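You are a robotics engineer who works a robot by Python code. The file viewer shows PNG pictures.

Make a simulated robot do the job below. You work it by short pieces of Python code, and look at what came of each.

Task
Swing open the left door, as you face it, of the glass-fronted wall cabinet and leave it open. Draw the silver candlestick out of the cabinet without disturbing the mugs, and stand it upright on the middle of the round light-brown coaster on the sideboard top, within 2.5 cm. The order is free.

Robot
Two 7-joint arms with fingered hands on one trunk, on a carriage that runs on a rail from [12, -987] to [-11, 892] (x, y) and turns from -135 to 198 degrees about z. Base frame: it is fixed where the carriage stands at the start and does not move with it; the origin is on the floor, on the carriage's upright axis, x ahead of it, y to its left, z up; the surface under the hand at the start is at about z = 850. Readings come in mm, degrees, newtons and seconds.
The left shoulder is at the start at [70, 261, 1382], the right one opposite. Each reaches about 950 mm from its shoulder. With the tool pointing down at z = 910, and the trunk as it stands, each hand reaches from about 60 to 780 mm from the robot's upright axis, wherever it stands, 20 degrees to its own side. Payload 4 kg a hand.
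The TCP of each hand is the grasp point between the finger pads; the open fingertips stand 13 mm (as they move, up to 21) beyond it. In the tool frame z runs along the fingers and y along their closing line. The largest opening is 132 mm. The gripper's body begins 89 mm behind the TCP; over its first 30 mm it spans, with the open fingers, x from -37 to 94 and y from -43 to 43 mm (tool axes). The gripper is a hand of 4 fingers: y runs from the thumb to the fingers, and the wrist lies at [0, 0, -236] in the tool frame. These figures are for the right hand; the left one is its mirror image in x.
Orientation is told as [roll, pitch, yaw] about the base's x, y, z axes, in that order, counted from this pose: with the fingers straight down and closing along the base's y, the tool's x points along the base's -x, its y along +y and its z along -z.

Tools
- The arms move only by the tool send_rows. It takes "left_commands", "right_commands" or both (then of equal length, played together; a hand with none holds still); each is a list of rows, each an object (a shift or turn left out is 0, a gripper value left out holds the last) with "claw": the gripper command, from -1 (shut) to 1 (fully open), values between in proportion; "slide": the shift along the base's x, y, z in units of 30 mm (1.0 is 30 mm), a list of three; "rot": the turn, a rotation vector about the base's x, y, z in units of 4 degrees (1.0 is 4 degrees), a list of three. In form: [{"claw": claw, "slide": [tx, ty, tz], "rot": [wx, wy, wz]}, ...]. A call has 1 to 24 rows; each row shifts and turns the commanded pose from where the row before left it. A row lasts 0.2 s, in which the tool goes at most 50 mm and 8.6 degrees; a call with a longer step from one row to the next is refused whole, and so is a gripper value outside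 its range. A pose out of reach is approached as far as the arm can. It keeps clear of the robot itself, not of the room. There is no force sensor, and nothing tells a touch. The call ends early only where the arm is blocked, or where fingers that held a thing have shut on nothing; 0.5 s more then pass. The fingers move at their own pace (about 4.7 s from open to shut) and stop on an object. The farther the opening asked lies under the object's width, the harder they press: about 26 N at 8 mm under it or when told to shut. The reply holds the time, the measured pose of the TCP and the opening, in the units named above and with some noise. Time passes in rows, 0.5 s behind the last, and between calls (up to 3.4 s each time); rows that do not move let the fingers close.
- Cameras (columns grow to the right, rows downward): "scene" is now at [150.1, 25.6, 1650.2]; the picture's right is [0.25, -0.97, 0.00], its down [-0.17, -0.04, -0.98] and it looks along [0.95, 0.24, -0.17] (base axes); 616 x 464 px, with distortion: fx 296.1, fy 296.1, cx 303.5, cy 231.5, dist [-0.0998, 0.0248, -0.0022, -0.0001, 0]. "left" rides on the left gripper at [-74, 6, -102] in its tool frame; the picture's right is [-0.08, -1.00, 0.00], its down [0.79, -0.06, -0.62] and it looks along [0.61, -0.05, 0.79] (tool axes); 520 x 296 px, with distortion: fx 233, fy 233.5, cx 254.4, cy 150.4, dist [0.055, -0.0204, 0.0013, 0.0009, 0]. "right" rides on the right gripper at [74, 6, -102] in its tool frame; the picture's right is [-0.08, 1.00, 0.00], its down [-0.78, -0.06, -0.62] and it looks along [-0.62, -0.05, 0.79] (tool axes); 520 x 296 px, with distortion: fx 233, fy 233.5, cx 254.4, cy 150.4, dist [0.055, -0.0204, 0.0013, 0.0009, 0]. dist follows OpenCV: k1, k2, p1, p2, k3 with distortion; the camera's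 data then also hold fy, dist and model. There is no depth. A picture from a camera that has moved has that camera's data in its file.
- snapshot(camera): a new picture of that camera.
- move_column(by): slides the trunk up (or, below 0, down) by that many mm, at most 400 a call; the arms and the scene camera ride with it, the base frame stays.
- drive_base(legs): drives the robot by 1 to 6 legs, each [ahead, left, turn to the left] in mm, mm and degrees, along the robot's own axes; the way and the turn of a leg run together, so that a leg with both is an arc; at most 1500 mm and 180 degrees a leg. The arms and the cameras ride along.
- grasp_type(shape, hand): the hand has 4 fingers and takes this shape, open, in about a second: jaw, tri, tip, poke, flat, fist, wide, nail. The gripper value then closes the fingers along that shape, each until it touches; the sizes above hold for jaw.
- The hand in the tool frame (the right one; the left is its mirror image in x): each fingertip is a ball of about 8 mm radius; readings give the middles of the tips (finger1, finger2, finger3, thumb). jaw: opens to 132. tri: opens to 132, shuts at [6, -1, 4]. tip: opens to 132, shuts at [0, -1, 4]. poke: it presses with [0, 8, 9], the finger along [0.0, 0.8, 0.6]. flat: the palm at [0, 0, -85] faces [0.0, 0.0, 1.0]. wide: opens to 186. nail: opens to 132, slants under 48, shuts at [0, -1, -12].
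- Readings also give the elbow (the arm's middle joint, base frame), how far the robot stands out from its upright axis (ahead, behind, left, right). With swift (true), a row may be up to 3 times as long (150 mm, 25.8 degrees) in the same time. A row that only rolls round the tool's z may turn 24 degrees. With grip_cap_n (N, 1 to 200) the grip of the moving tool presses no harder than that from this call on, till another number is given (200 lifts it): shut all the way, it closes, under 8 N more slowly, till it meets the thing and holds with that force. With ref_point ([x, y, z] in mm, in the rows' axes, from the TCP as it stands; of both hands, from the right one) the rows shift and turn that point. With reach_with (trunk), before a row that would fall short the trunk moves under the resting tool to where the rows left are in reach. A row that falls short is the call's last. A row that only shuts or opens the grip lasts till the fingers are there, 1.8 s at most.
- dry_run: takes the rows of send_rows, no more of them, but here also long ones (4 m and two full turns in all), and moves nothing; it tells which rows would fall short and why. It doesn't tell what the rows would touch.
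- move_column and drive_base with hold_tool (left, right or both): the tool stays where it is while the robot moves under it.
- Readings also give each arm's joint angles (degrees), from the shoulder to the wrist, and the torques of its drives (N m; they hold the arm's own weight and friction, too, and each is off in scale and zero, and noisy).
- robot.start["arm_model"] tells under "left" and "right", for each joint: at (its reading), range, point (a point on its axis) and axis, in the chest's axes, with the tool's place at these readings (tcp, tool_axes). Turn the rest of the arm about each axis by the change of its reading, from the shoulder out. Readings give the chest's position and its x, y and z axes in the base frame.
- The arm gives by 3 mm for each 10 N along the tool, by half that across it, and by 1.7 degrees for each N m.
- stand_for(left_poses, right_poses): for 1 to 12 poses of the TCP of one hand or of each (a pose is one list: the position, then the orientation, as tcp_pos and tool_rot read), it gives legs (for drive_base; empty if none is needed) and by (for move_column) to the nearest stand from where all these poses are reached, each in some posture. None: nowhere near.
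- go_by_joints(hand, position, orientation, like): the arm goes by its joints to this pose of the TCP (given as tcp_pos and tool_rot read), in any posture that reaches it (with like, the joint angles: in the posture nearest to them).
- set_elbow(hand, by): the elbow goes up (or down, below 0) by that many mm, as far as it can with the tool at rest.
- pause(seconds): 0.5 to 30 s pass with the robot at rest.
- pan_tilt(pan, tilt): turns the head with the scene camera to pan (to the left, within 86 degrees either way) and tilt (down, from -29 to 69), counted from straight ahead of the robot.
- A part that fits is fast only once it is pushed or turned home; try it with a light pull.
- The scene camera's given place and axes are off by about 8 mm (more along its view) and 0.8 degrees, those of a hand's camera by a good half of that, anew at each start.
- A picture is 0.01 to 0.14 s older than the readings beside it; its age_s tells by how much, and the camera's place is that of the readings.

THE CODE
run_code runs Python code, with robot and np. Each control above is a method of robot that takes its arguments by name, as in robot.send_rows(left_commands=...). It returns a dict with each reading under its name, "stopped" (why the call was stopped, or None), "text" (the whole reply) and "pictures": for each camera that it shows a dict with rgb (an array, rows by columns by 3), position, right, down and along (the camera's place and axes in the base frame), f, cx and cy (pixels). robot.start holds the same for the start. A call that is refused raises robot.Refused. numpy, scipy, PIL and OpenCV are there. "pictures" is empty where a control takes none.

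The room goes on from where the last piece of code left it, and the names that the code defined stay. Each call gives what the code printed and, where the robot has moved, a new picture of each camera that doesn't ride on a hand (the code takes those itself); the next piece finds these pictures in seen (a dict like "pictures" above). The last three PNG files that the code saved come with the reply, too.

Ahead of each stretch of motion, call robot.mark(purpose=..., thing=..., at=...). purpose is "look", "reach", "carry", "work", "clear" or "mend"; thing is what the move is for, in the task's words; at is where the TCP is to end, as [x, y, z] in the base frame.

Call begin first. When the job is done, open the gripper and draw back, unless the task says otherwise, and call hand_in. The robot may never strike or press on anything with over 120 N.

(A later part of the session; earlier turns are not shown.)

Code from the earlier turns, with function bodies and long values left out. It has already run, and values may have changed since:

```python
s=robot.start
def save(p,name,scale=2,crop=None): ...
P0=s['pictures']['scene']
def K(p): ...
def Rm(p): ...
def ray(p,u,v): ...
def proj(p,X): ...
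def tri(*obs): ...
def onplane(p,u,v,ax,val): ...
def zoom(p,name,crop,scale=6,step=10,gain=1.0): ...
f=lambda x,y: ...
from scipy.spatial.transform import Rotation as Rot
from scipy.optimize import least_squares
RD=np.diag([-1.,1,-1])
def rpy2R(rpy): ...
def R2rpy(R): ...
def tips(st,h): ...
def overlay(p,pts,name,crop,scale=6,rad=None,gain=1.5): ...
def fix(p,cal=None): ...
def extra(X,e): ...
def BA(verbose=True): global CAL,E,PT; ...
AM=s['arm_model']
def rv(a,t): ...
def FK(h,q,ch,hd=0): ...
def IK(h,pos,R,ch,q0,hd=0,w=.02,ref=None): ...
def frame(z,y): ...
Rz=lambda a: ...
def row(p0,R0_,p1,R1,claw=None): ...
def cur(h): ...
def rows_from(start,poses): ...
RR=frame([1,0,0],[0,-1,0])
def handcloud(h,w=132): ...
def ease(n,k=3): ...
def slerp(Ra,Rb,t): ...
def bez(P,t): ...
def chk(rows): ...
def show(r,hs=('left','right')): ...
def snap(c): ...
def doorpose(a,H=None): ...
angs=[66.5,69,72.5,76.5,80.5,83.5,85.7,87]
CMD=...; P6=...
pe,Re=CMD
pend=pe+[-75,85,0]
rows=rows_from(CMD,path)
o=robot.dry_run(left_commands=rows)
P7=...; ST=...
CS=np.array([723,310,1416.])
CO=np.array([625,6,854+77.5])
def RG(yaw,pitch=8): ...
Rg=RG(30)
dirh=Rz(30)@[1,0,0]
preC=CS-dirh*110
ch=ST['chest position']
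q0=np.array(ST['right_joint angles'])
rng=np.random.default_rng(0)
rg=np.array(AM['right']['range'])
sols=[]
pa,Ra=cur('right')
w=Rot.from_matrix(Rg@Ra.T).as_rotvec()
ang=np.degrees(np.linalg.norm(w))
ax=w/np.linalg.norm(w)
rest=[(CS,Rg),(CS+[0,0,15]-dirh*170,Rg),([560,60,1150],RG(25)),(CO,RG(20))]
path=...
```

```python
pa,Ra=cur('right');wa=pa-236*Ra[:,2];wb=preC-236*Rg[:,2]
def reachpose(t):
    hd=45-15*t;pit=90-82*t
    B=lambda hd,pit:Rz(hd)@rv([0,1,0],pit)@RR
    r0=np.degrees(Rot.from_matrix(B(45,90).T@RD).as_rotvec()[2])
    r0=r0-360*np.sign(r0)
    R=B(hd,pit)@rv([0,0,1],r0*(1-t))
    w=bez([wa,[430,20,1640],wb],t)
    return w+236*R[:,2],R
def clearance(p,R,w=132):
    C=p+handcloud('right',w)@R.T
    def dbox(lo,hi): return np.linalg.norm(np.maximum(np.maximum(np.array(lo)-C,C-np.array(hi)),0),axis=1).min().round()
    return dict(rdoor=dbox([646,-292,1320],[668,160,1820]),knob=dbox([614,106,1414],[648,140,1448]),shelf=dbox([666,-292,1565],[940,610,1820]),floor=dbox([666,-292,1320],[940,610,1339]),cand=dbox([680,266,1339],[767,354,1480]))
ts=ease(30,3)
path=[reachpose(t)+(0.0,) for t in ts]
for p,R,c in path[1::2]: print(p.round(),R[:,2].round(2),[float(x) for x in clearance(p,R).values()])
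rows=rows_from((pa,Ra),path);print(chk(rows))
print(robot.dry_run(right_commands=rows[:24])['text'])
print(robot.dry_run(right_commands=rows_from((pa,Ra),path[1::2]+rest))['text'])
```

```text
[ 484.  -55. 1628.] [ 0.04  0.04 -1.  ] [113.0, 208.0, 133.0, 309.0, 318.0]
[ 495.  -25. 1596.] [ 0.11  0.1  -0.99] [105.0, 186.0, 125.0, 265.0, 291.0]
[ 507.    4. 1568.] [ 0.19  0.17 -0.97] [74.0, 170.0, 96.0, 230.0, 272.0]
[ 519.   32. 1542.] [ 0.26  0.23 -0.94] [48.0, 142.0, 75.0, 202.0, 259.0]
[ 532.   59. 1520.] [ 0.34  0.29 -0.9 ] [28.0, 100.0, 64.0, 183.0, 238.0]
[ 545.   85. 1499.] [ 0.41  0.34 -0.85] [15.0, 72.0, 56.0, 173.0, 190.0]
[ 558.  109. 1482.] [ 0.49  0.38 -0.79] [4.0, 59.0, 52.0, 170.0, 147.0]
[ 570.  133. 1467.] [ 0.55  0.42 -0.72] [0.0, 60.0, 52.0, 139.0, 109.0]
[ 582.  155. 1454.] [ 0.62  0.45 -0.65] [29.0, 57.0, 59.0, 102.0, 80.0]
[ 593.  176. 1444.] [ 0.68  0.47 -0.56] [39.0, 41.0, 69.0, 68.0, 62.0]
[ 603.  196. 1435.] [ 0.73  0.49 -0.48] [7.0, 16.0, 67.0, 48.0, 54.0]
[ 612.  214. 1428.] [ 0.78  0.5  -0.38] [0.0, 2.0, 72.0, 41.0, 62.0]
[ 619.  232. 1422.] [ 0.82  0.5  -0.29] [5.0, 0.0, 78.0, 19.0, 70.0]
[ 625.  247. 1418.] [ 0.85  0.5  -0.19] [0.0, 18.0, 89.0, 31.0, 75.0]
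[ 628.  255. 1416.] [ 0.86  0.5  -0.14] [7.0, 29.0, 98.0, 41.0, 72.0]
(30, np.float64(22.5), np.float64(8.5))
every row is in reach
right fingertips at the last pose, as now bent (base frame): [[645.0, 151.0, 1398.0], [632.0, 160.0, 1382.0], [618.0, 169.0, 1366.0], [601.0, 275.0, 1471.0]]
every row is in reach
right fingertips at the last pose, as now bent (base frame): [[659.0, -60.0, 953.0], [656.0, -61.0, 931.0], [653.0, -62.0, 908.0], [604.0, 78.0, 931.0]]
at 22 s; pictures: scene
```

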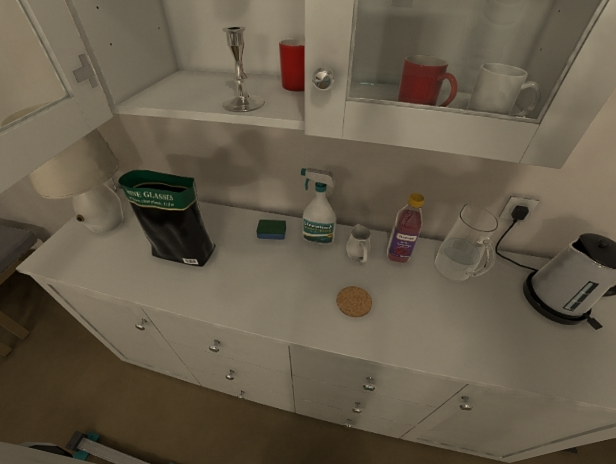

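```python
def handcloud(h,w=132):
    y=max(w/2+19,62);P=[]
    for z,yy in [(15,w/2+19),(-15,(w/2+19+y)/2),(-40,y),(-65,y-12)]:
        P+=[[x,yy,z] for x in(-35,-12,12,35)]+[[x,-yy,z] for x in(-12,12)]
    P+=[[x,yy,z] for x in(-40,0,50) for yy in(-46,0,46) for z in(-89,-120,-150)]+[[98,yy,z] for yy in(-15,27) for z in(-89,-110,-135)]
    P+=[[x,yy,z] for x in(-50,0,50) for yy in(-50,0,50) for z in(-190,-236,-285)]
    P=np.array(P,float)
    if h=='left':P[:,0]*=-1
    return P
preC=CS-dirh*100
def reachpose(t):
    hd=55-25*t*t;pit=90-82*t
    B=lambda hd,pit:Rz(hd)@rv([0,1,0],pit)@RR
    r0=np.degrees(Rot.from_matrix(B(55,90).T@RD).as_rotvec()[2]);r0=r0-360*np.sign(r0)
    R=B(hd,pit)@rv([0,0,1],r0*(1-t))
    return bez([pa,[495,60,1550],[470,205,1430],preC],t),R
ts=ease(31,3)
path=[reachpose(t)+(-0.05,) for t in ts]
for i,(p,R,c) in enumerate(path):
    if i%2==0:print(p.round(),(p-236*R[:,2]).round(),[float(x) for x in clearance(p,R,max(63,132-4*i)).values()])
rows=rows_from((pa,Ra),path);print(chk(rows))
print(robot.dry_run(right_commands=rows[:24])['text'])
print(robot.dry_run(right_commands=rows_from((pa,Ra),path[0::2]+rest))['text'])
```

```text
[ 479.  -65. 1641.] [ 476.  -68. 1877.] [117.0, 224.0, 137.0, 328.0, 332.0]
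[ 481.  -42. 1625.] [ 468.  -61. 1859.] [114.0, 217.0, 134.0, 306.0, 320.0]
[ 483.  -15. 1604.] [ 456.  -53. 1836.] [110.0, 211.0, 130.0, 279.0, 310.0]
[ 485.   12. 1584.] [ 445.  -44. 1809.] [96.0, 190.0, 116.0, 259.0, 303.0]
[ 487.   39. 1563.] [ 433.  -33. 1781.] [89.0, 150.0, 110.0, 242.0, 285.0]
[ 490.   66. 1543.] [ 421.  -22. 1751.] [88.0, 122.0, 110.0, 228.0, 244.0]
[ 494.   92. 1523.] [ 411.  -10. 1719.] [89.0, 101.0, 114.0, 219.0, 211.0]
[ 500.  117. 1505.] [ 401.    3. 1686.] [89.0, 92.0, 118.0, 211.0, 186.0]
[ 507.  141. 1487.] [ 394.   18. 1653.] [90.0, 87.0, 123.0, 191.0, 168.0]
[ 517.  164. 1471.] [ 388.   34. 1619.] [95.0, 86.0, 123.0, 161.0, 149.0]
[ 530.  186. 1456.] [ 386.   51. 1586.] [89.0, 58.0, 115.0, 134.0, 133.0]
[ 546.  206. 1443.] [ 388.   70. 1553.] [61.0, 38.0, 110.0, 111.0, 120.0]
[ 566.  224. 1432.] [ 394.   90. 1521.] [40.0, 30.0, 107.0, 94.0, 107.0]
[ 591.  240. 1424.] [ 405.  111. 1491.] [34.0, 25.0, 99.0, 65.0, 77.0]
[ 620.  254. 1418.] [ 423.  132. 1462.] [28.0, 40.0, 93.0, 39.0, 50.0]
[ 636.  260. 1416.] [ 434.  143. 1449.] [29.0, 45.0, 90.0, 40.0, 40.0]
(31, np.float64(17.1), np.float64(8.5))
every row is in reach
right fingertips at the last pose, as now bent (base frame): [[589.0, 157.0, 1398.0], [573.0, 166.0, 1385.0], [557.0, 175.0, 1371.0], [546.0, 271.0, 1486.0]]
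every row is in reach
right fingertips at the last pose, as now bent (base frame): [[659.0, -61.0, 953.0], [656.0, -62.0, 931.0], [653.0, -63.0, 908.0], [604.0, 78.0, 931.0]]
at 22 s; pictures: scene
```

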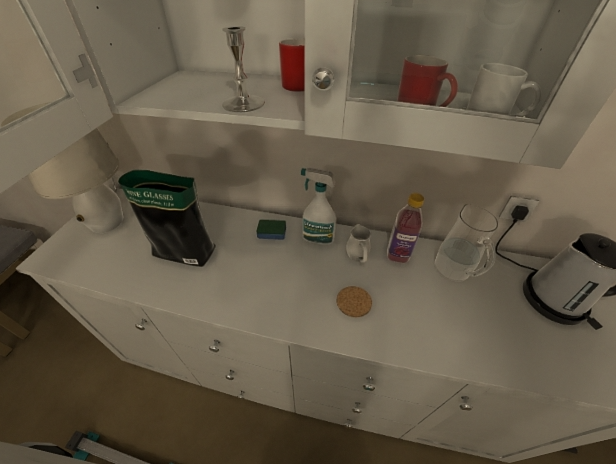

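```python
YAW=27;Rg=RG(YAW);dirh=Rz(YAW)@[1,0,0];preC=CS-dirh*90
def reachpose(t):
    hd=55-(55-YAW)*t*t;pit=90-82*t
    B=lambda hd,pit:Rz(hd)@rv([0,1,0],pit)@RR
    r0=np.degrees(Rot.from_matrix(B(55,90).T@RD).as_rotvec()[2]);r0=r0-360*np.sign(r0)
    return bez([pa,[495,60,1550],[472,225,1432],preC],t),B(hd,pit)@rv([0,0,1],r0*(1-t))
path=[reachpose(t)+(-0.05,) for t in ease(32,3)]
print(min(min(clearance(p,R,max(63,132-4*i)).values()) for i,(p,R,c) in enumerate(path)))
C0=(np.array(s['right_tcp_pos']),rpy2R(s['right_tool_rot']))
rows=rows_from(C0,path);print(chk(rows))
rest=[(CS,Rg),(CS+[0,0,15]-dirh*170,Rg),([560,60,1150],RG(25)),(CO,RG(20))]
o=robot.dry_run(right_commands=rows_from(C0,path[1::2]+rest));o2=robot.dry_run(right_commands=rows[:20]);print(o['text'],o2['text'])
if 'every row' in o['text'] and 'every row' in o2['text']:
    robot.mark(purpose="reach",thing="silver candlestick",at=preC.tolist())
    ST=robot.send_rows(right_commands=rows[:20]);show(ST,['right'])
    o=robot.dry_run(right_commands=rows[20:])
    if ST['stopped'] is None and np.linalg.norm(cur('right')[0]-path[19][0])<6 and 'every row' in o['text']:
        ST=robot.send_rows(right_commands=rows[20:]);show(ST,['right']);CMD=(preC,Rg);print(preC,R2rpy(Rg))
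    R8=snap('right');P8=snap('scene');S8=ST
    ax_=[[723,310,z] for z in(1339,1391,1416,1451,1479)]
    overlay(fix(R8),ax_,'a.png',(0,0,520,296),3,None,1.3)
    overlay(fix(P8),tips(ST,'right'),'b.png',(150,0,370,170),6,8,1.3)
```

```text
33.0
(32, np.float64(16.9), np.float64(8.2))
every row is in reach
right fingertips at the last pose, as now bent (base frame): [[658.0, -62.0, 954.0], [655.0, -63.0, 931.0], [652.0, -64.0, 908.0], [604.0, 77.0, 931.0]] every row is in reach
right fingertips at the last pose, as now bent (base frame): [[512.0, 131.0, 1409.0], [495.0, 146.0, 1407.0], [479.0, 162.0, 1406.0], [555.0, 217.0, 1525.0]]
stopped None t 26.0 chest [0.6, 0.4, 1382.1]
  right tcp_pos [522.4, 179.0, 1468.2]
  right tool_rot [-51.6, 3.1, 136.1]
  right grip_width 61.8
  right fingertips [[22.5, 38.8, 5.0], [0.2, 38.5, 5.0], [-23.2, 39.5, 4.4], [0.8, -41.3, 4.0]]
  right joint angles [135.2, 8.9, -101.4, 112.2, 78.7, -47.1, -106.9]
  right joint torques [15.85, 4.43, 5.93, -6.19, -1.2, 0.37, 0.14]
  right elbow [337.5, -290.8, 1641.3]
stopped None t 28.8 chest [0.3, -0.1, 1382.4]
  right tcp_pos [644.5, 267.5, 1415.8]
  right tool_rot [0.0, 82.1, -153.2]
  right grip_width 61.8
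  right fingertips [[22.5, 38.8, 5.0], [0.2, 38.5, 5.0], [-23.2, 39.5, 4.4], [0.8, -41.3, 4.0]]
  right joint angles [124.5, -13.3, -123.6, 90.9, 25.4, -55.4, -142.7]
  right joint torques [19.18, 7.11, 4.87, -6.02, -0.6, -0.6, 0.13]
  right elbow [374.9, -150.7, 1568.4]
[ 642.81  269.14 1416.  ] [   0.   82. -153.]
at 29 s; pictures: scene, a.png, b.png
```

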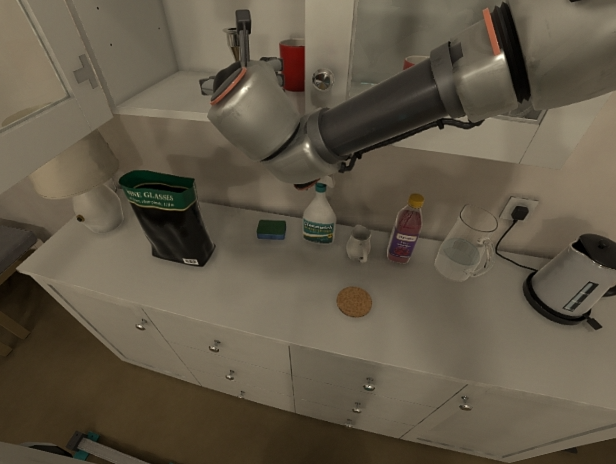

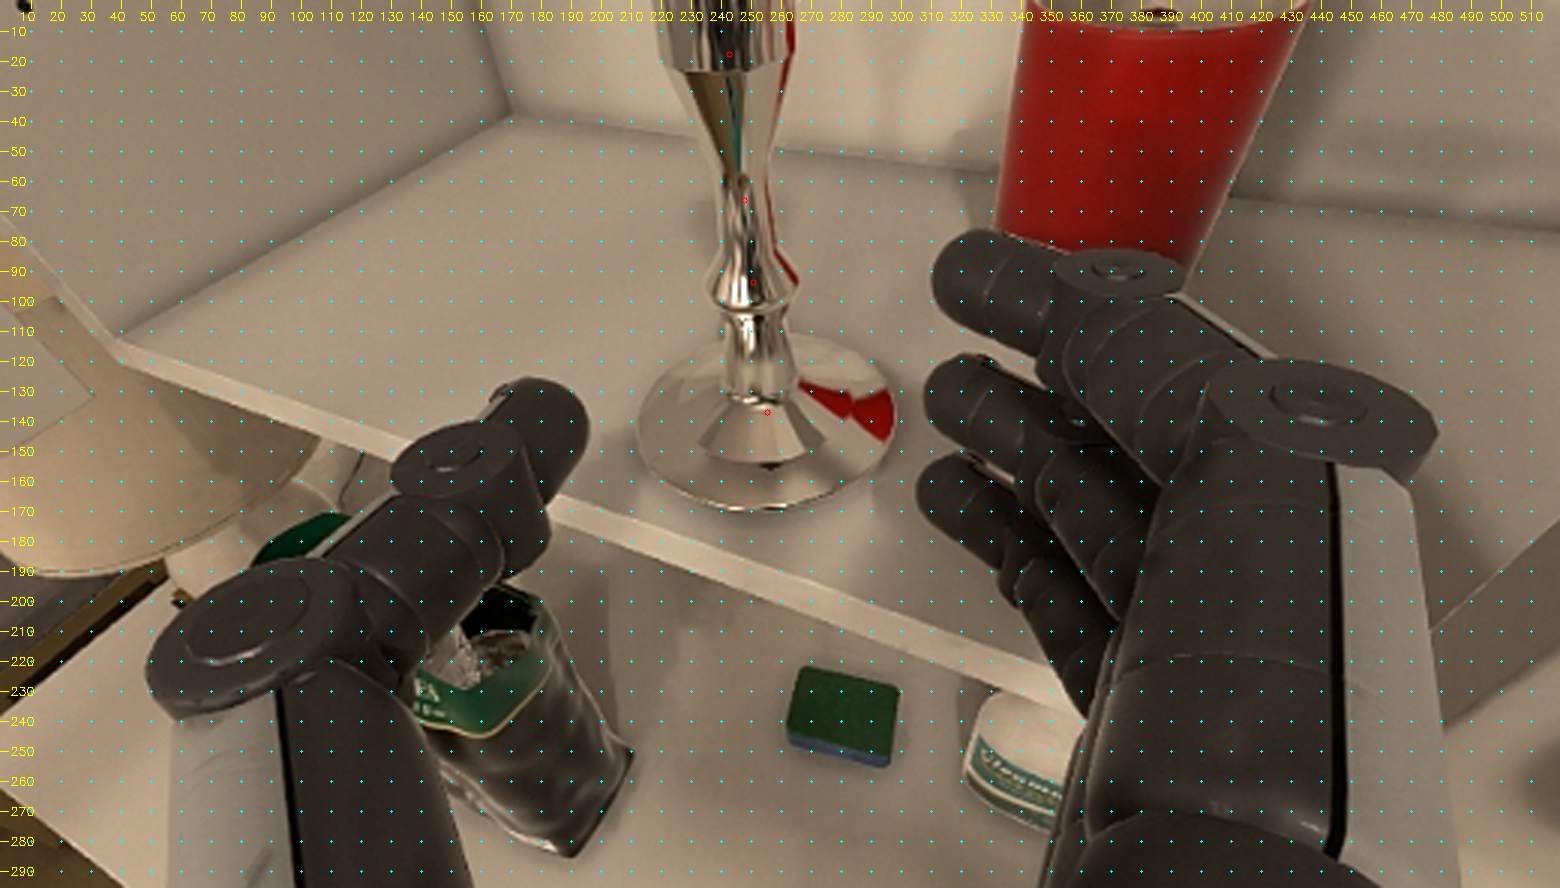

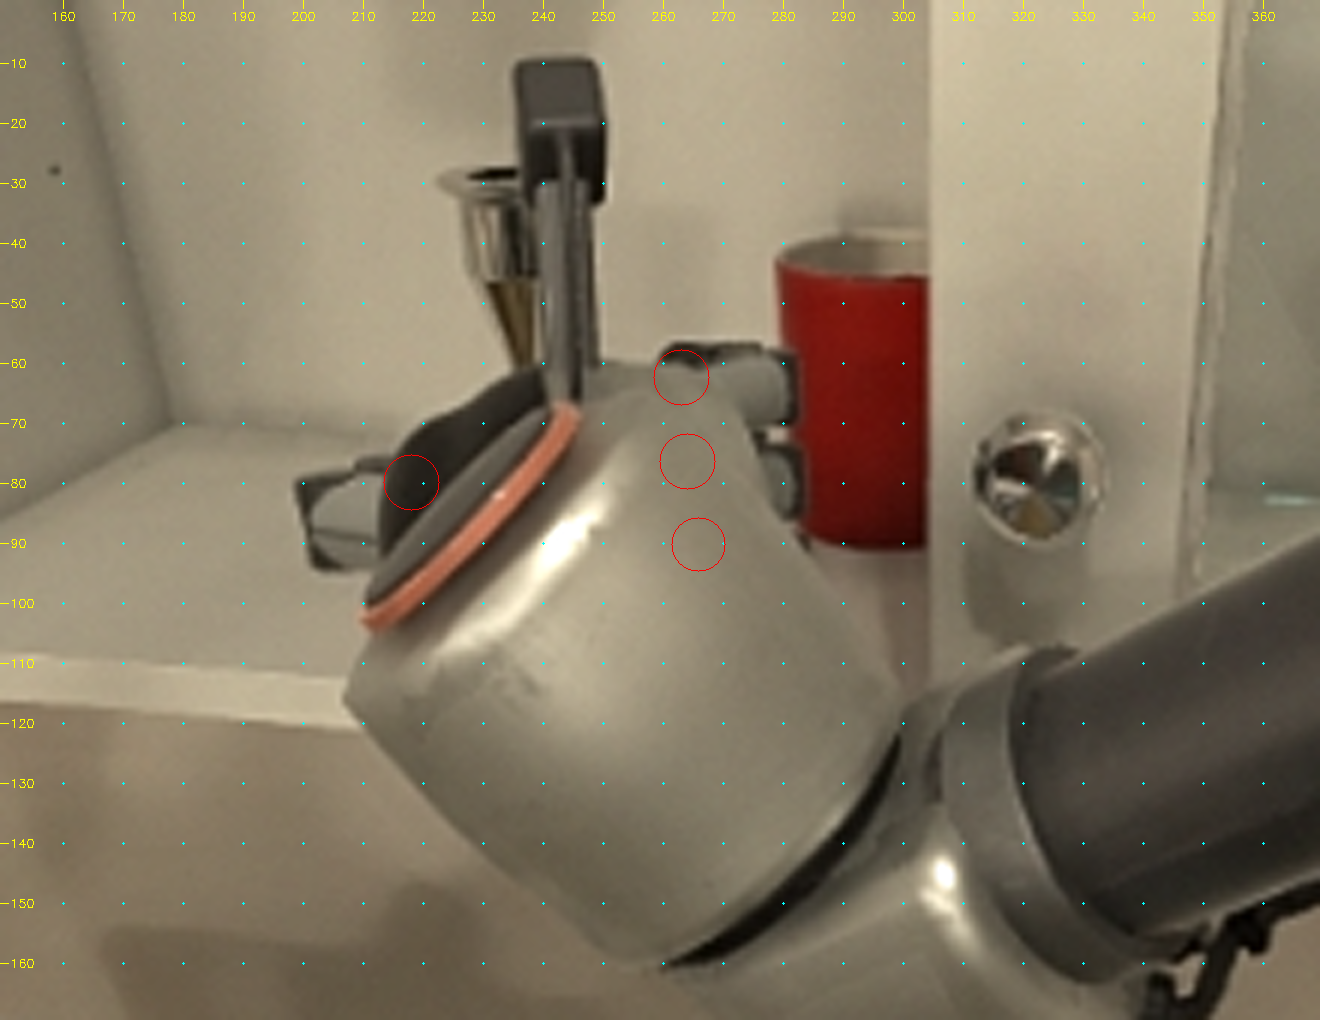

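```python
r8=fix(R8);p6=fix(P6)
print('corner front',tri((r8,39.5,112.5),(fix(P7),117,106)),'back',tri((r8,170.5,37.5),(fix(P8),179,70)))
print('knop',tri((r8,250.3,95),(p6,239.3,78.3)))
print('floor edge',onplane(r8,200,168.5,0,666),onplane(r8,300,203,0,666),onplane(r8,100,133.5,0,665))
rim=[(212.3,142),(216,154),(228,165),(245,169.7),(262,169),(280,162),(293,150),(298.3,137),(294,124),(283,115),(220,125)]
for zf in (1338,1340,1342):
    Pn=np.array([onplane(r8,u,v,2,zf)[:2] for u,v in rim])
    o=least_squares(lambda c:np.linalg.norm(Pn-c[:2],axis=1)-c[2],[723,310,44]);print(zf,o.x,o.fun.round(1))
zoom(R8,'a.png',(195,0,315,180),7,10,1.3)
for ul,ur,v in [(219,264.5,14),(228,260,35),(238.5,255.5,58),(238.5,257,70),(239,259,83),(234.7,265.7,95),(240,261,108)]:
    a=onplane(r8,(ul+ur)/2,v,0,722);print(v,a,round((ur-ul)*((a-r8['position'])@r8['along'])/233,1))
```

```text
corner front (array([ 663.1,  588.8, 1338.9]), [array([0.8, 0.6]), array([-0.3, -0.4])]) back (array([ 909.3,  581. , 1344.7]), [array([-0.6, -0.8]), array([0.3, 0.5])])
knop (array([ 720.9,  308.8, 1391. ]), [array([0.4, 0.1]), array([-0.2, -0. ])])
floor edge [ 666.   340.7 1337.5] [ 666.   242.8 1340.3] [ 665.   479.3 1337.8]
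1338 [725.03 311.75  45.28] [-0.3 -0.3  0.6  0.7  0.4 -0.5 -1.1 -0.1  0.3  0.7 -0.4]
1340 [723.15 310.66  44.74] [-0.4 -0.3  0.6  0.6  0.5 -0.5 -1.1 -0.1  0.3  0.6 -0.3]
1342 [721.23 309.54  44.18] [-0.4 -0.3  0.6  0.7  0.4 -0.5 -1.1 -0.1  0.3  0.7 -0.4]
14 [ 722.   309.8 1453.4] 31.4
35 [ 722.   309.7 1440.1] 23.4
58 [ 722.   309.3 1423.3] 13.3
70 [ 722.   309.8 1413.5] 15.0
83 [ 722.   309.9 1401.9] 17.0
95 [ 722.   310.  1390.2] 27.4
108 [ 722.   311.2 1376. ] 19.5
at 29 s; pictures: a.png
```

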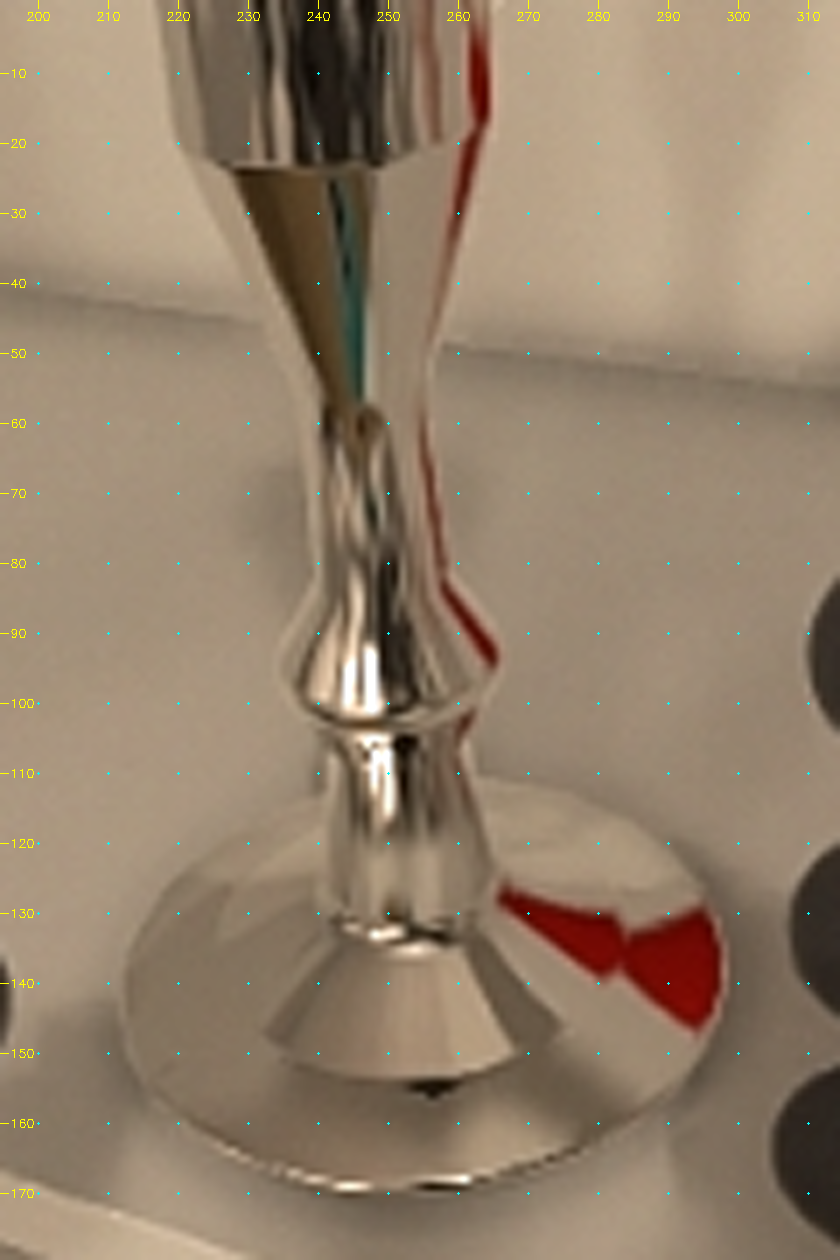

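```python
AX=np.array([722,310,1416.5]);G=AX-2.5*Rg[:,2]+2*Rg[:,1]
pa,Ra=cur('right')
path=[(pa+(G-pa)*t,slerp(Ra,Rg,t),-0.3) for t in ease(6,3)]
rows=rows_from((pa,Ra),path);o=robot.dry_run(right_commands=rows_from((pa,Ra),path+rest[1:]));print(chk(rows),o['text'])
if 'every row' in o['text']:
    robot.mark(purpose="reach",thing="silver candlestick",at=G.tolist())
    ST=robot.send_rows(right_commands=rows);show(ST,['right']);print(G)
    R9=snap('right');S9=ST;r9=fix(R9)
    circ=[[722+44.5*np.cos(a),310+44.5*np.sin(a),1341] for a in np.arange(0,6.28,.3)]
    overlay(r9,[[722,310,z] for z in(1391,1416,1451,1479)]+circ+list(tips(ST,'right')),'a.png',(130,0,390,296),4,None,1.3)
    p,R=cur('right');print('axis in tool',R.T@(AX-p))
```

```text
(6, np.float64(21.5), np.float64(0.1)) every row is in reach
right fingertips at the last pose, as now bent (base frame): [[645.0, -27.0, 954.0], [642.0, -28.0, 931.0], [639.0, -29.0, 908.0], [614.0, 47.0, 931.0]]
stopped None t 30.5 chest [-0.2, 0.1, 1381.3]
  right tcp_pos [721.1, 307.4, 1418.4]
  right tool_rot [-0.9, 82.0, -154.0]
  right grip_width 45.9
  right fingertips [[22.0, 31.1, 4.7], [0.0, 30.7, 6.0], [-23.7, 31.5, 5.7], [0.6, -32.1, 4.1]]
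  right joint angles [115.4, -20.1, -124.2, 66.3, 28.2, -43.4, -152.4]
  right joint torques [21.36, 6.39, 4.54, -6.2, -0.53, -0.45, 0.13]
  right elbow [385.4, -109.9, 1512.1]
[ 720.7   307.09 1416.85]
axis in tool [-1.61 -1.91  2.22]
at 30 s; pictures: scene, a.png
```

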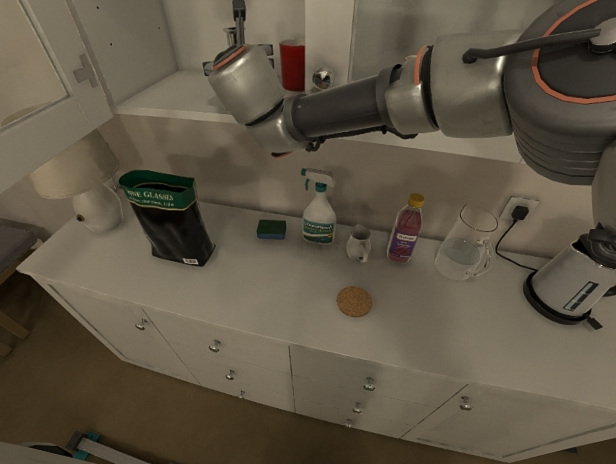

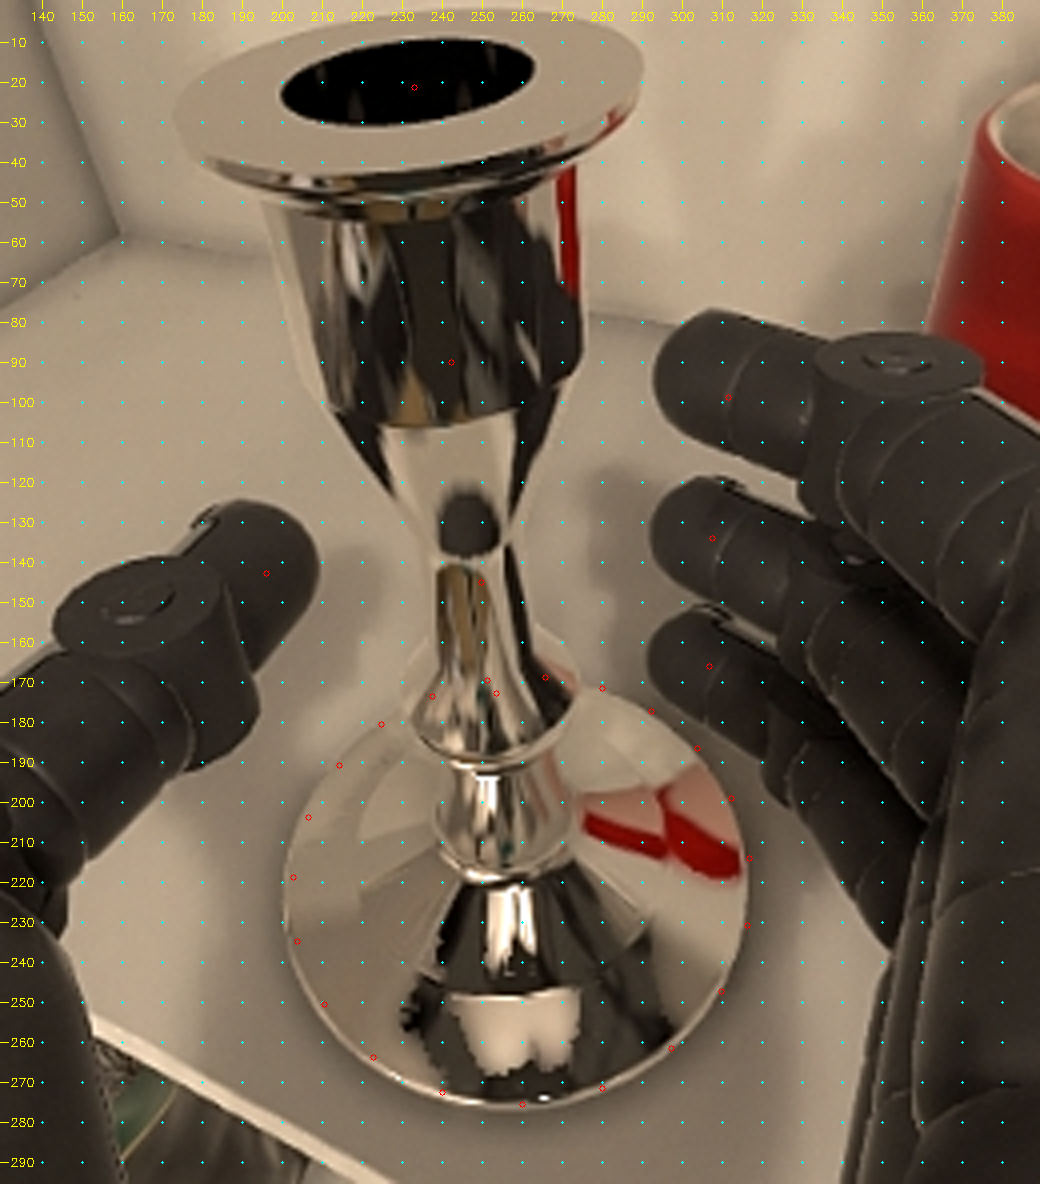

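```python
ST=robot.send_rows(right_commands=[{'claw':-1}],grip_cap_n=18);show(ST,['right'])
R10=snap('right');S10=ST;r10=fix(R10)
overlay(r10,[[722,310,z] for z in(1391,1416,1451,1479)]+circ+list(tips(ST,'right')),'a.png',(130,0,390,296),4,None,1.3)
```

```text
stopped None t 32.6 chest [0.2, 0.2, 1381.3]
  right tcp_pos [721.2, 307.3, 1417.5]
  right tool_rot [-1.1, 81.9, -154.2]
  right grip_width 24.7
  right fingertips [[23.0, 14.2, 4.6], [0.0, 16.4, 5.2], [-22.8, 17.9, 4.2], [-0.1, -22.1, 2.4]]
  right joint angles [115.4, -20.0, -124.3, 66.3, 28.2, -43.3, -152.4]
  right joint torques [21.7, 5.51, 4.74, -5.82, -0.38, -0.37, 0.08]
  right elbow [385.4, -109.9, 1512.1]
at 33 s; pictures: scene, a.png
```

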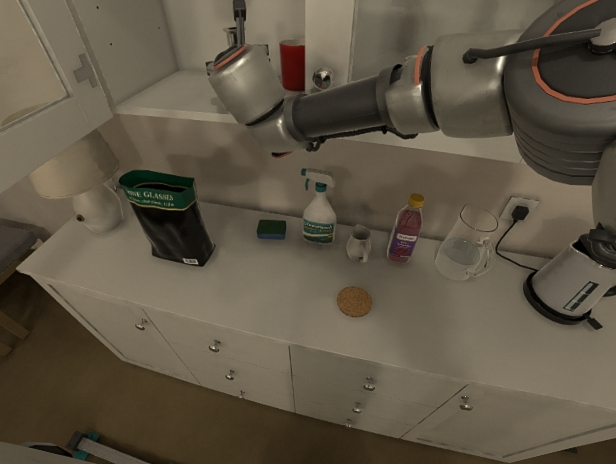

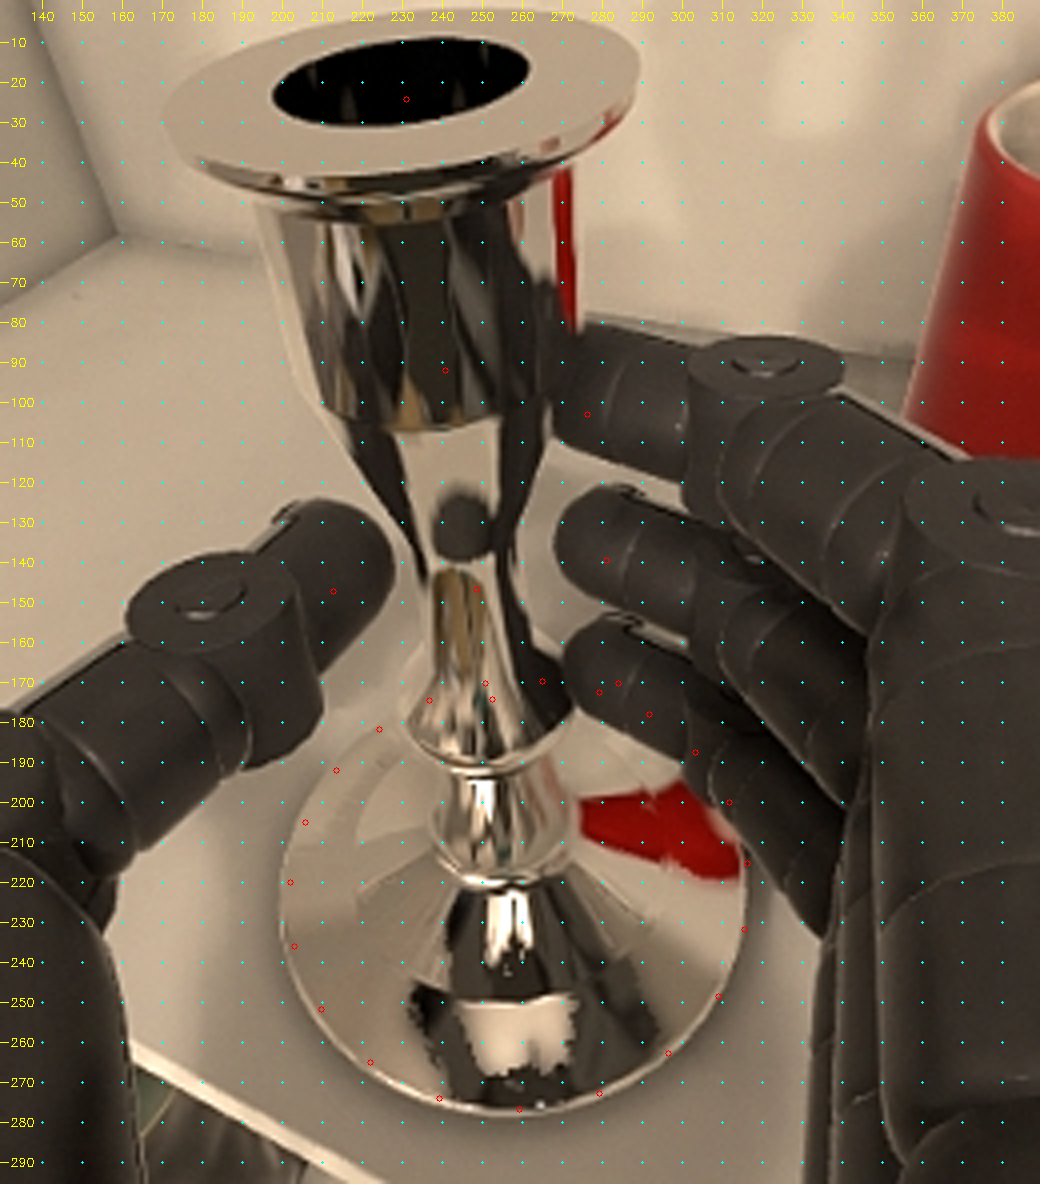

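```python
pg,Rg0=cur('right');GRASP=(pg.copy(),Rg0.copy())
robot.mark(purpose="carry",thing="silver candlestick",at=[623,3,932])
ST=robot.send_rows(right_commands=[{'slide':[0,0,d/30]} for d in(3,6,6)]);show(ST,['right'])
R11=snap('right');S11=ST
zoom(R11,'a.png',(130,0,390,296),4,10,1.3)
```

```text
stopped None t 33.6 chest [1.3, 0.5, 1381.5]
  right tcp_pos [720.5, 308.9, 1431.9]
  right tool_rot [-0.8, 81.8, -153.7]
  right grip_width 24.4
  right fingertips [[23.0, 14.2, 4.6], [0.0, 16.4, 5.2], [-22.8, 17.9, 4.2], [-0.1, -22.1, 2.4]]
  right joint angles [116.8, -20.0, -123.7, 66.2, 30.0, -42.8, -153.7]
  right joint torques [24.6, 7.11, 6.05, -8.61, -1.06, -0.84, 0.14]
  right elbow [383.6, -111.6, 1520.2]
at 34 s; pictures: scene, a.png
```

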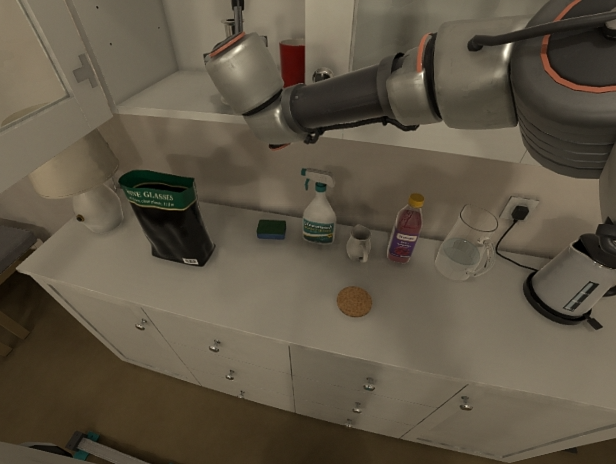

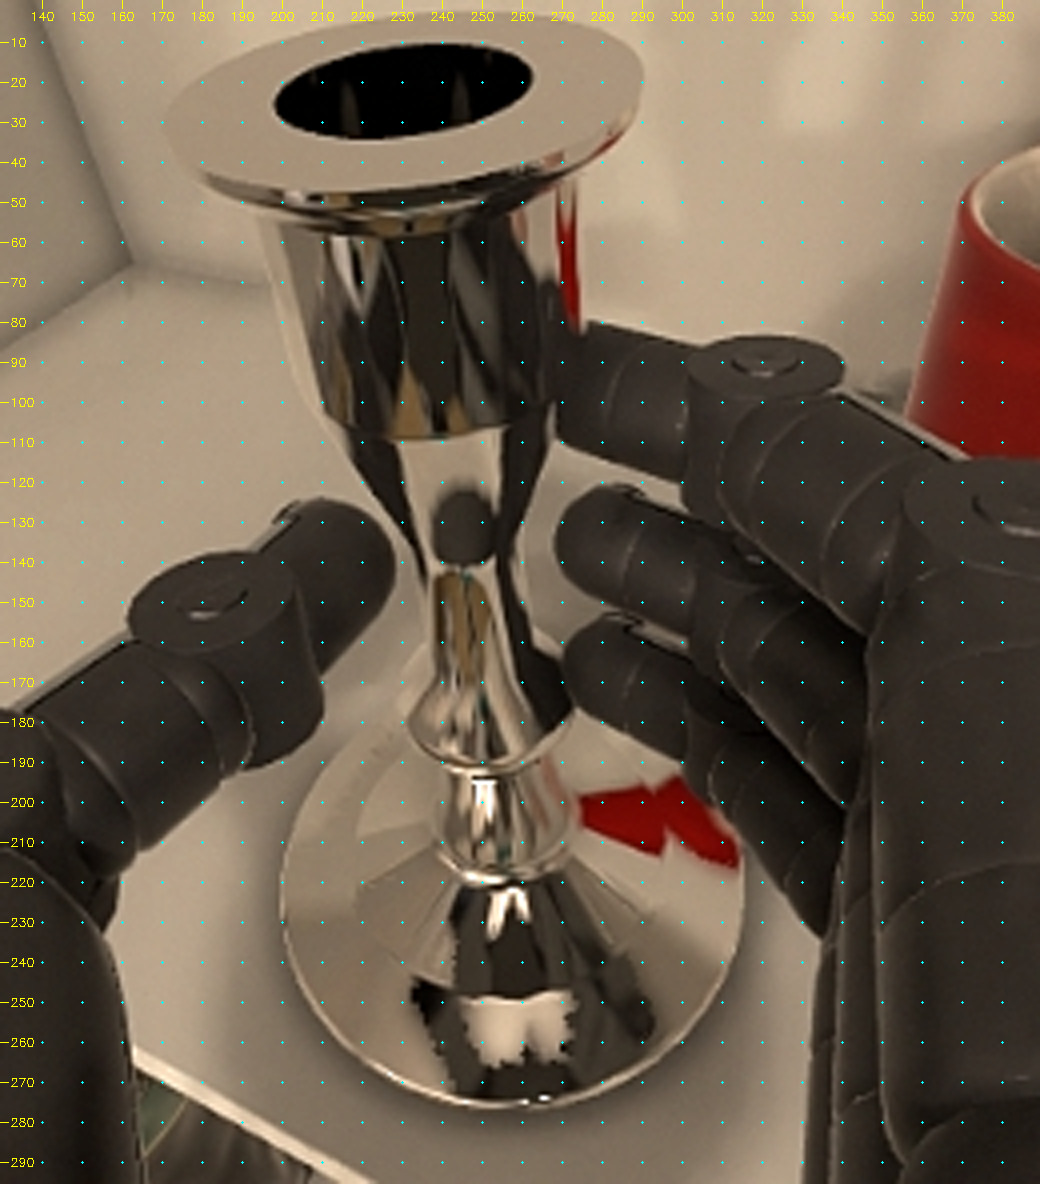

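```python
from scipy.interpolate import CubicSpline
pa,Ra=cur('right')
INH=GRASP[1].T@(np.array([722,310.3,1339.5])-GRASP[0]);print('foot in tool',INH)
Rp=RG(24);PL=np.array([625,6.2,854])-Rp@INH;HOV=PL+[0,0,65]
W=np.array([pa,pa-dirh*70+[0,0,4],[578,243,1432],[528,205,1380],[522,150,1270],[560,70,1130],[608,17,1040],HOV])
u=np.r_[0,np.cumsum(np.linalg.norm(np.diff(W,axis=0),axis=1))];sp=CubicSpline(u/u[-1],W,bc_type='natural')
path=[(sp(t),slerp(Ra,Rp,t)) for t in ease(24,4)]
cc=np.array([[r_*np.cos(a),r_*np.sin(a),z] for r_,z in[(45,0),(24,140)] for a in np.arange(0,6.28,.3)])
def dbox(C,lo,hi): return float(np.linalg.norm(np.maximum(np.maximum(np.array(lo)-C,C-np.array(hi)),0),axis=1).min().round())
ok=True
for p,R in path:
    C=p+R@INH+cc;c=clearance(p,R,25);c.pop('cand')
    d=[dbox(C,[646,-292,1320],[668,160,1820]),dbox(C,[614,106,1414],[648,140,1448]),dbox(C,[664,-292,1320],[940,610,1340])]
    print(p.round(),[float(x) for x in c.values()],d);ok&=min(c.values())>25 and min(d[:2])>30 and d[2]>10
rows=rows_from((pa,Ra),path);o=robot.dry_run(right_commands=rows);print(chk(rows),ok,o['text'])
o2=robot.dry_run(right_commands=rows_from((pa,Ra),path[1::2]+[(PL,Rp),(PL-Rp[:,2]*120+[0,0,40],Rp)]));print(o2['text'])
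if ok and 'every row' in o['text'] and 'every row' in o2['text']:
    robot.mark(purpose="carry",thing="silver candlestick",at=PL.tolist())
    ST=robot.send_rows(right_commands=rows);show(ST,['right']);print(HOV)
    R12=snap('right');P12=snap('scene');S12=ST
    zoom(R12,'a.png',(0,0,520,296),3,10,1.3);zoom(P12,'b.png',(280,200,560,464),4,10,1.3)
```

```text
foot in tool [-76.94  -2.1   13.04]
[ 713.  305. 1432.] [53.0, 57.0, 24.0, 56.0] [110.0, 149.0, 14.0]
[ 699.  297. 1433.] [52.0, 56.0, 30.0, 57.0] [99.0, 137.0, 15.0]
[ 677.  286. 1434.] [51.0, 56.0, 48.0, 59.0] [85.0, 121.0, 16.0]
[ 647.  272. 1437.] [39.0, 57.0, 76.0, 61.0] [70.0, 106.0, 19.0]
[ 616.  260. 1438.] [44.0, 46.0, 96.0, 68.0] [62.0, 94.0, 21.0]
[ 586.  247. 1435.] [63.0, 49.0, 109.0, 82.0] [63.0, 90.0, 36.0]
[ 560.  233. 1422.] [76.0, 63.0, 134.0, 95.0] [70.0, 93.0, 58.0]
[ 539.  217. 1400.] [84.0, 70.0, 163.0, 107.0] [77.0, 86.0, 79.0]
[ 525.  201. 1374.] [92.0, 71.0, 193.0, 117.0] [86.0, 85.0, 96.0]
[ 519.  186. 1345.] [96.0, 78.0, 220.0, 120.0] [100.0, 83.0, 113.0]
[ 518.  172. 1315.] [97.0, 93.0, 247.0, 117.0] [105.0, 86.0, 127.0]
[ 520.  157. 1285.] [95.0, 115.0, 264.0, 115.0] [101.0, 98.0, 119.0]
[ 524.  143. 1255.] [96.0, 139.0, 281.0, 115.0] [97.0, 116.0, 115.0]
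[ 529.  127. 1226.] [105.0, 164.0, 299.0, 122.0] [97.0, 139.0, 114.0]
[ 536.  112. 1198.] [119.0, 178.0, 318.0, 133.0] [104.0, 163.0, 119.0]
[ 544.   96. 1171.] [137.0, 196.0, 336.0, 148.0] [117.0, 187.0, 129.0]
[ 554.   79. 1144.] [156.0, 214.0, 354.0, 165.0] [132.0, 212.0, 142.0]
[ 566.   62. 1119.] [165.0, 231.0, 371.0, 182.0] [150.0, 237.0, 157.0]
[ 580.   46. 1094.] [169.0, 249.0, 389.0, 184.0] [169.0, 262.0, 175.0]
[ 594.   30. 1068.] [179.0, 271.0, 408.0, 192.0] [192.0, 288.0, 195.0]
[ 607.   18. 1041.] [194.0, 295.0, 430.0, 205.0] [217.0, 317.0, 219.0]
[ 616.   10. 1020.] [210.0, 315.0, 449.0, 219.0] [239.0, 340.0, 240.0]
[ 621.    6. 1005.] [222.0, 329.0, 462.0, 230.0] [253.0, 355.0, 254.0]
[624.   3. 997.] [228.0, 336.0, 469.0, 235.0] [261.0, 363.0, 261.0]
(24, np.float64(33.7), np.float64(0.1)) False every row is in reach
right fingertips at the last pose, as now bent (base frame): [[637.0, -8.0, 1019.0], [635.0, -11.0, 997.0], [631.0, -13.0, 974.0], [617.0, 24.0, 997.0]]
every row is in reach
right fingertips at the last pose, as now bent (base frame): [[528.0, -56.0, 1011.0], [526.0, -59.0, 988.0], [523.0, -61.0, 966.0], [509.0, -25.0, 989.0]]
at 34 s; pictures: scene
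```

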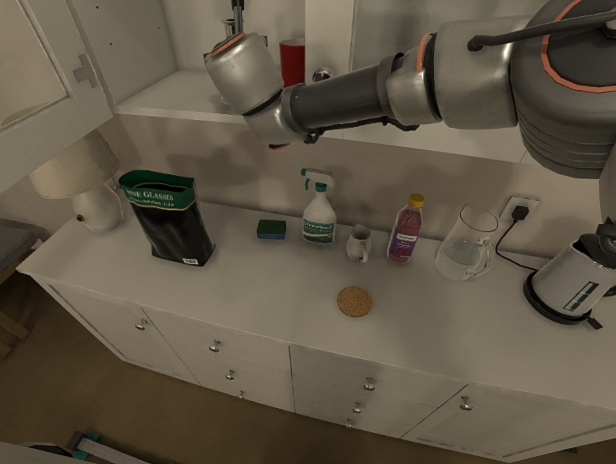

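```python
robot.mark(purpose="carry",thing="silver candlestick",at=PL.tolist())
ST=robot.send_rows(right_commands=rows);show(ST,['right']);print(HOV)
R12=snap('right');P12=snap('scene');S12=ST
zoom(R12,'a.png',(0,0,520,296),3,10,1.3);zoom(P12,'b.png',(280,200,560,464),4,10,1.3)
```

```text
stopped None t 39.0 chest [1.4, 0.2, 1382.0]
  right tcp_pos [623.3, 3.7, 996.7]
  right tool_rot [-0.2, 82.2, -156.2]
  right grip_width 24.4
  right fingertips [[23.0, 14.2, 4.6], [0.0, 16.4, 5.2], [-23.2, 17.3, 4.0], [-0.1, -22.1, 2.4]]
  right joint angles [64.9, 20.9, -126.1, 88.7, -42.9, -65.1, -137.5]
  right joint torques [22.4, -0.31, 7.49, 2.77, -1.17, -1.35, 0.1]
  right elbow [384.4, -371.1, 1214.1]
[623.84   3.38 997.  ]
at 39 s; pictures: scene, a.png, b.png
```

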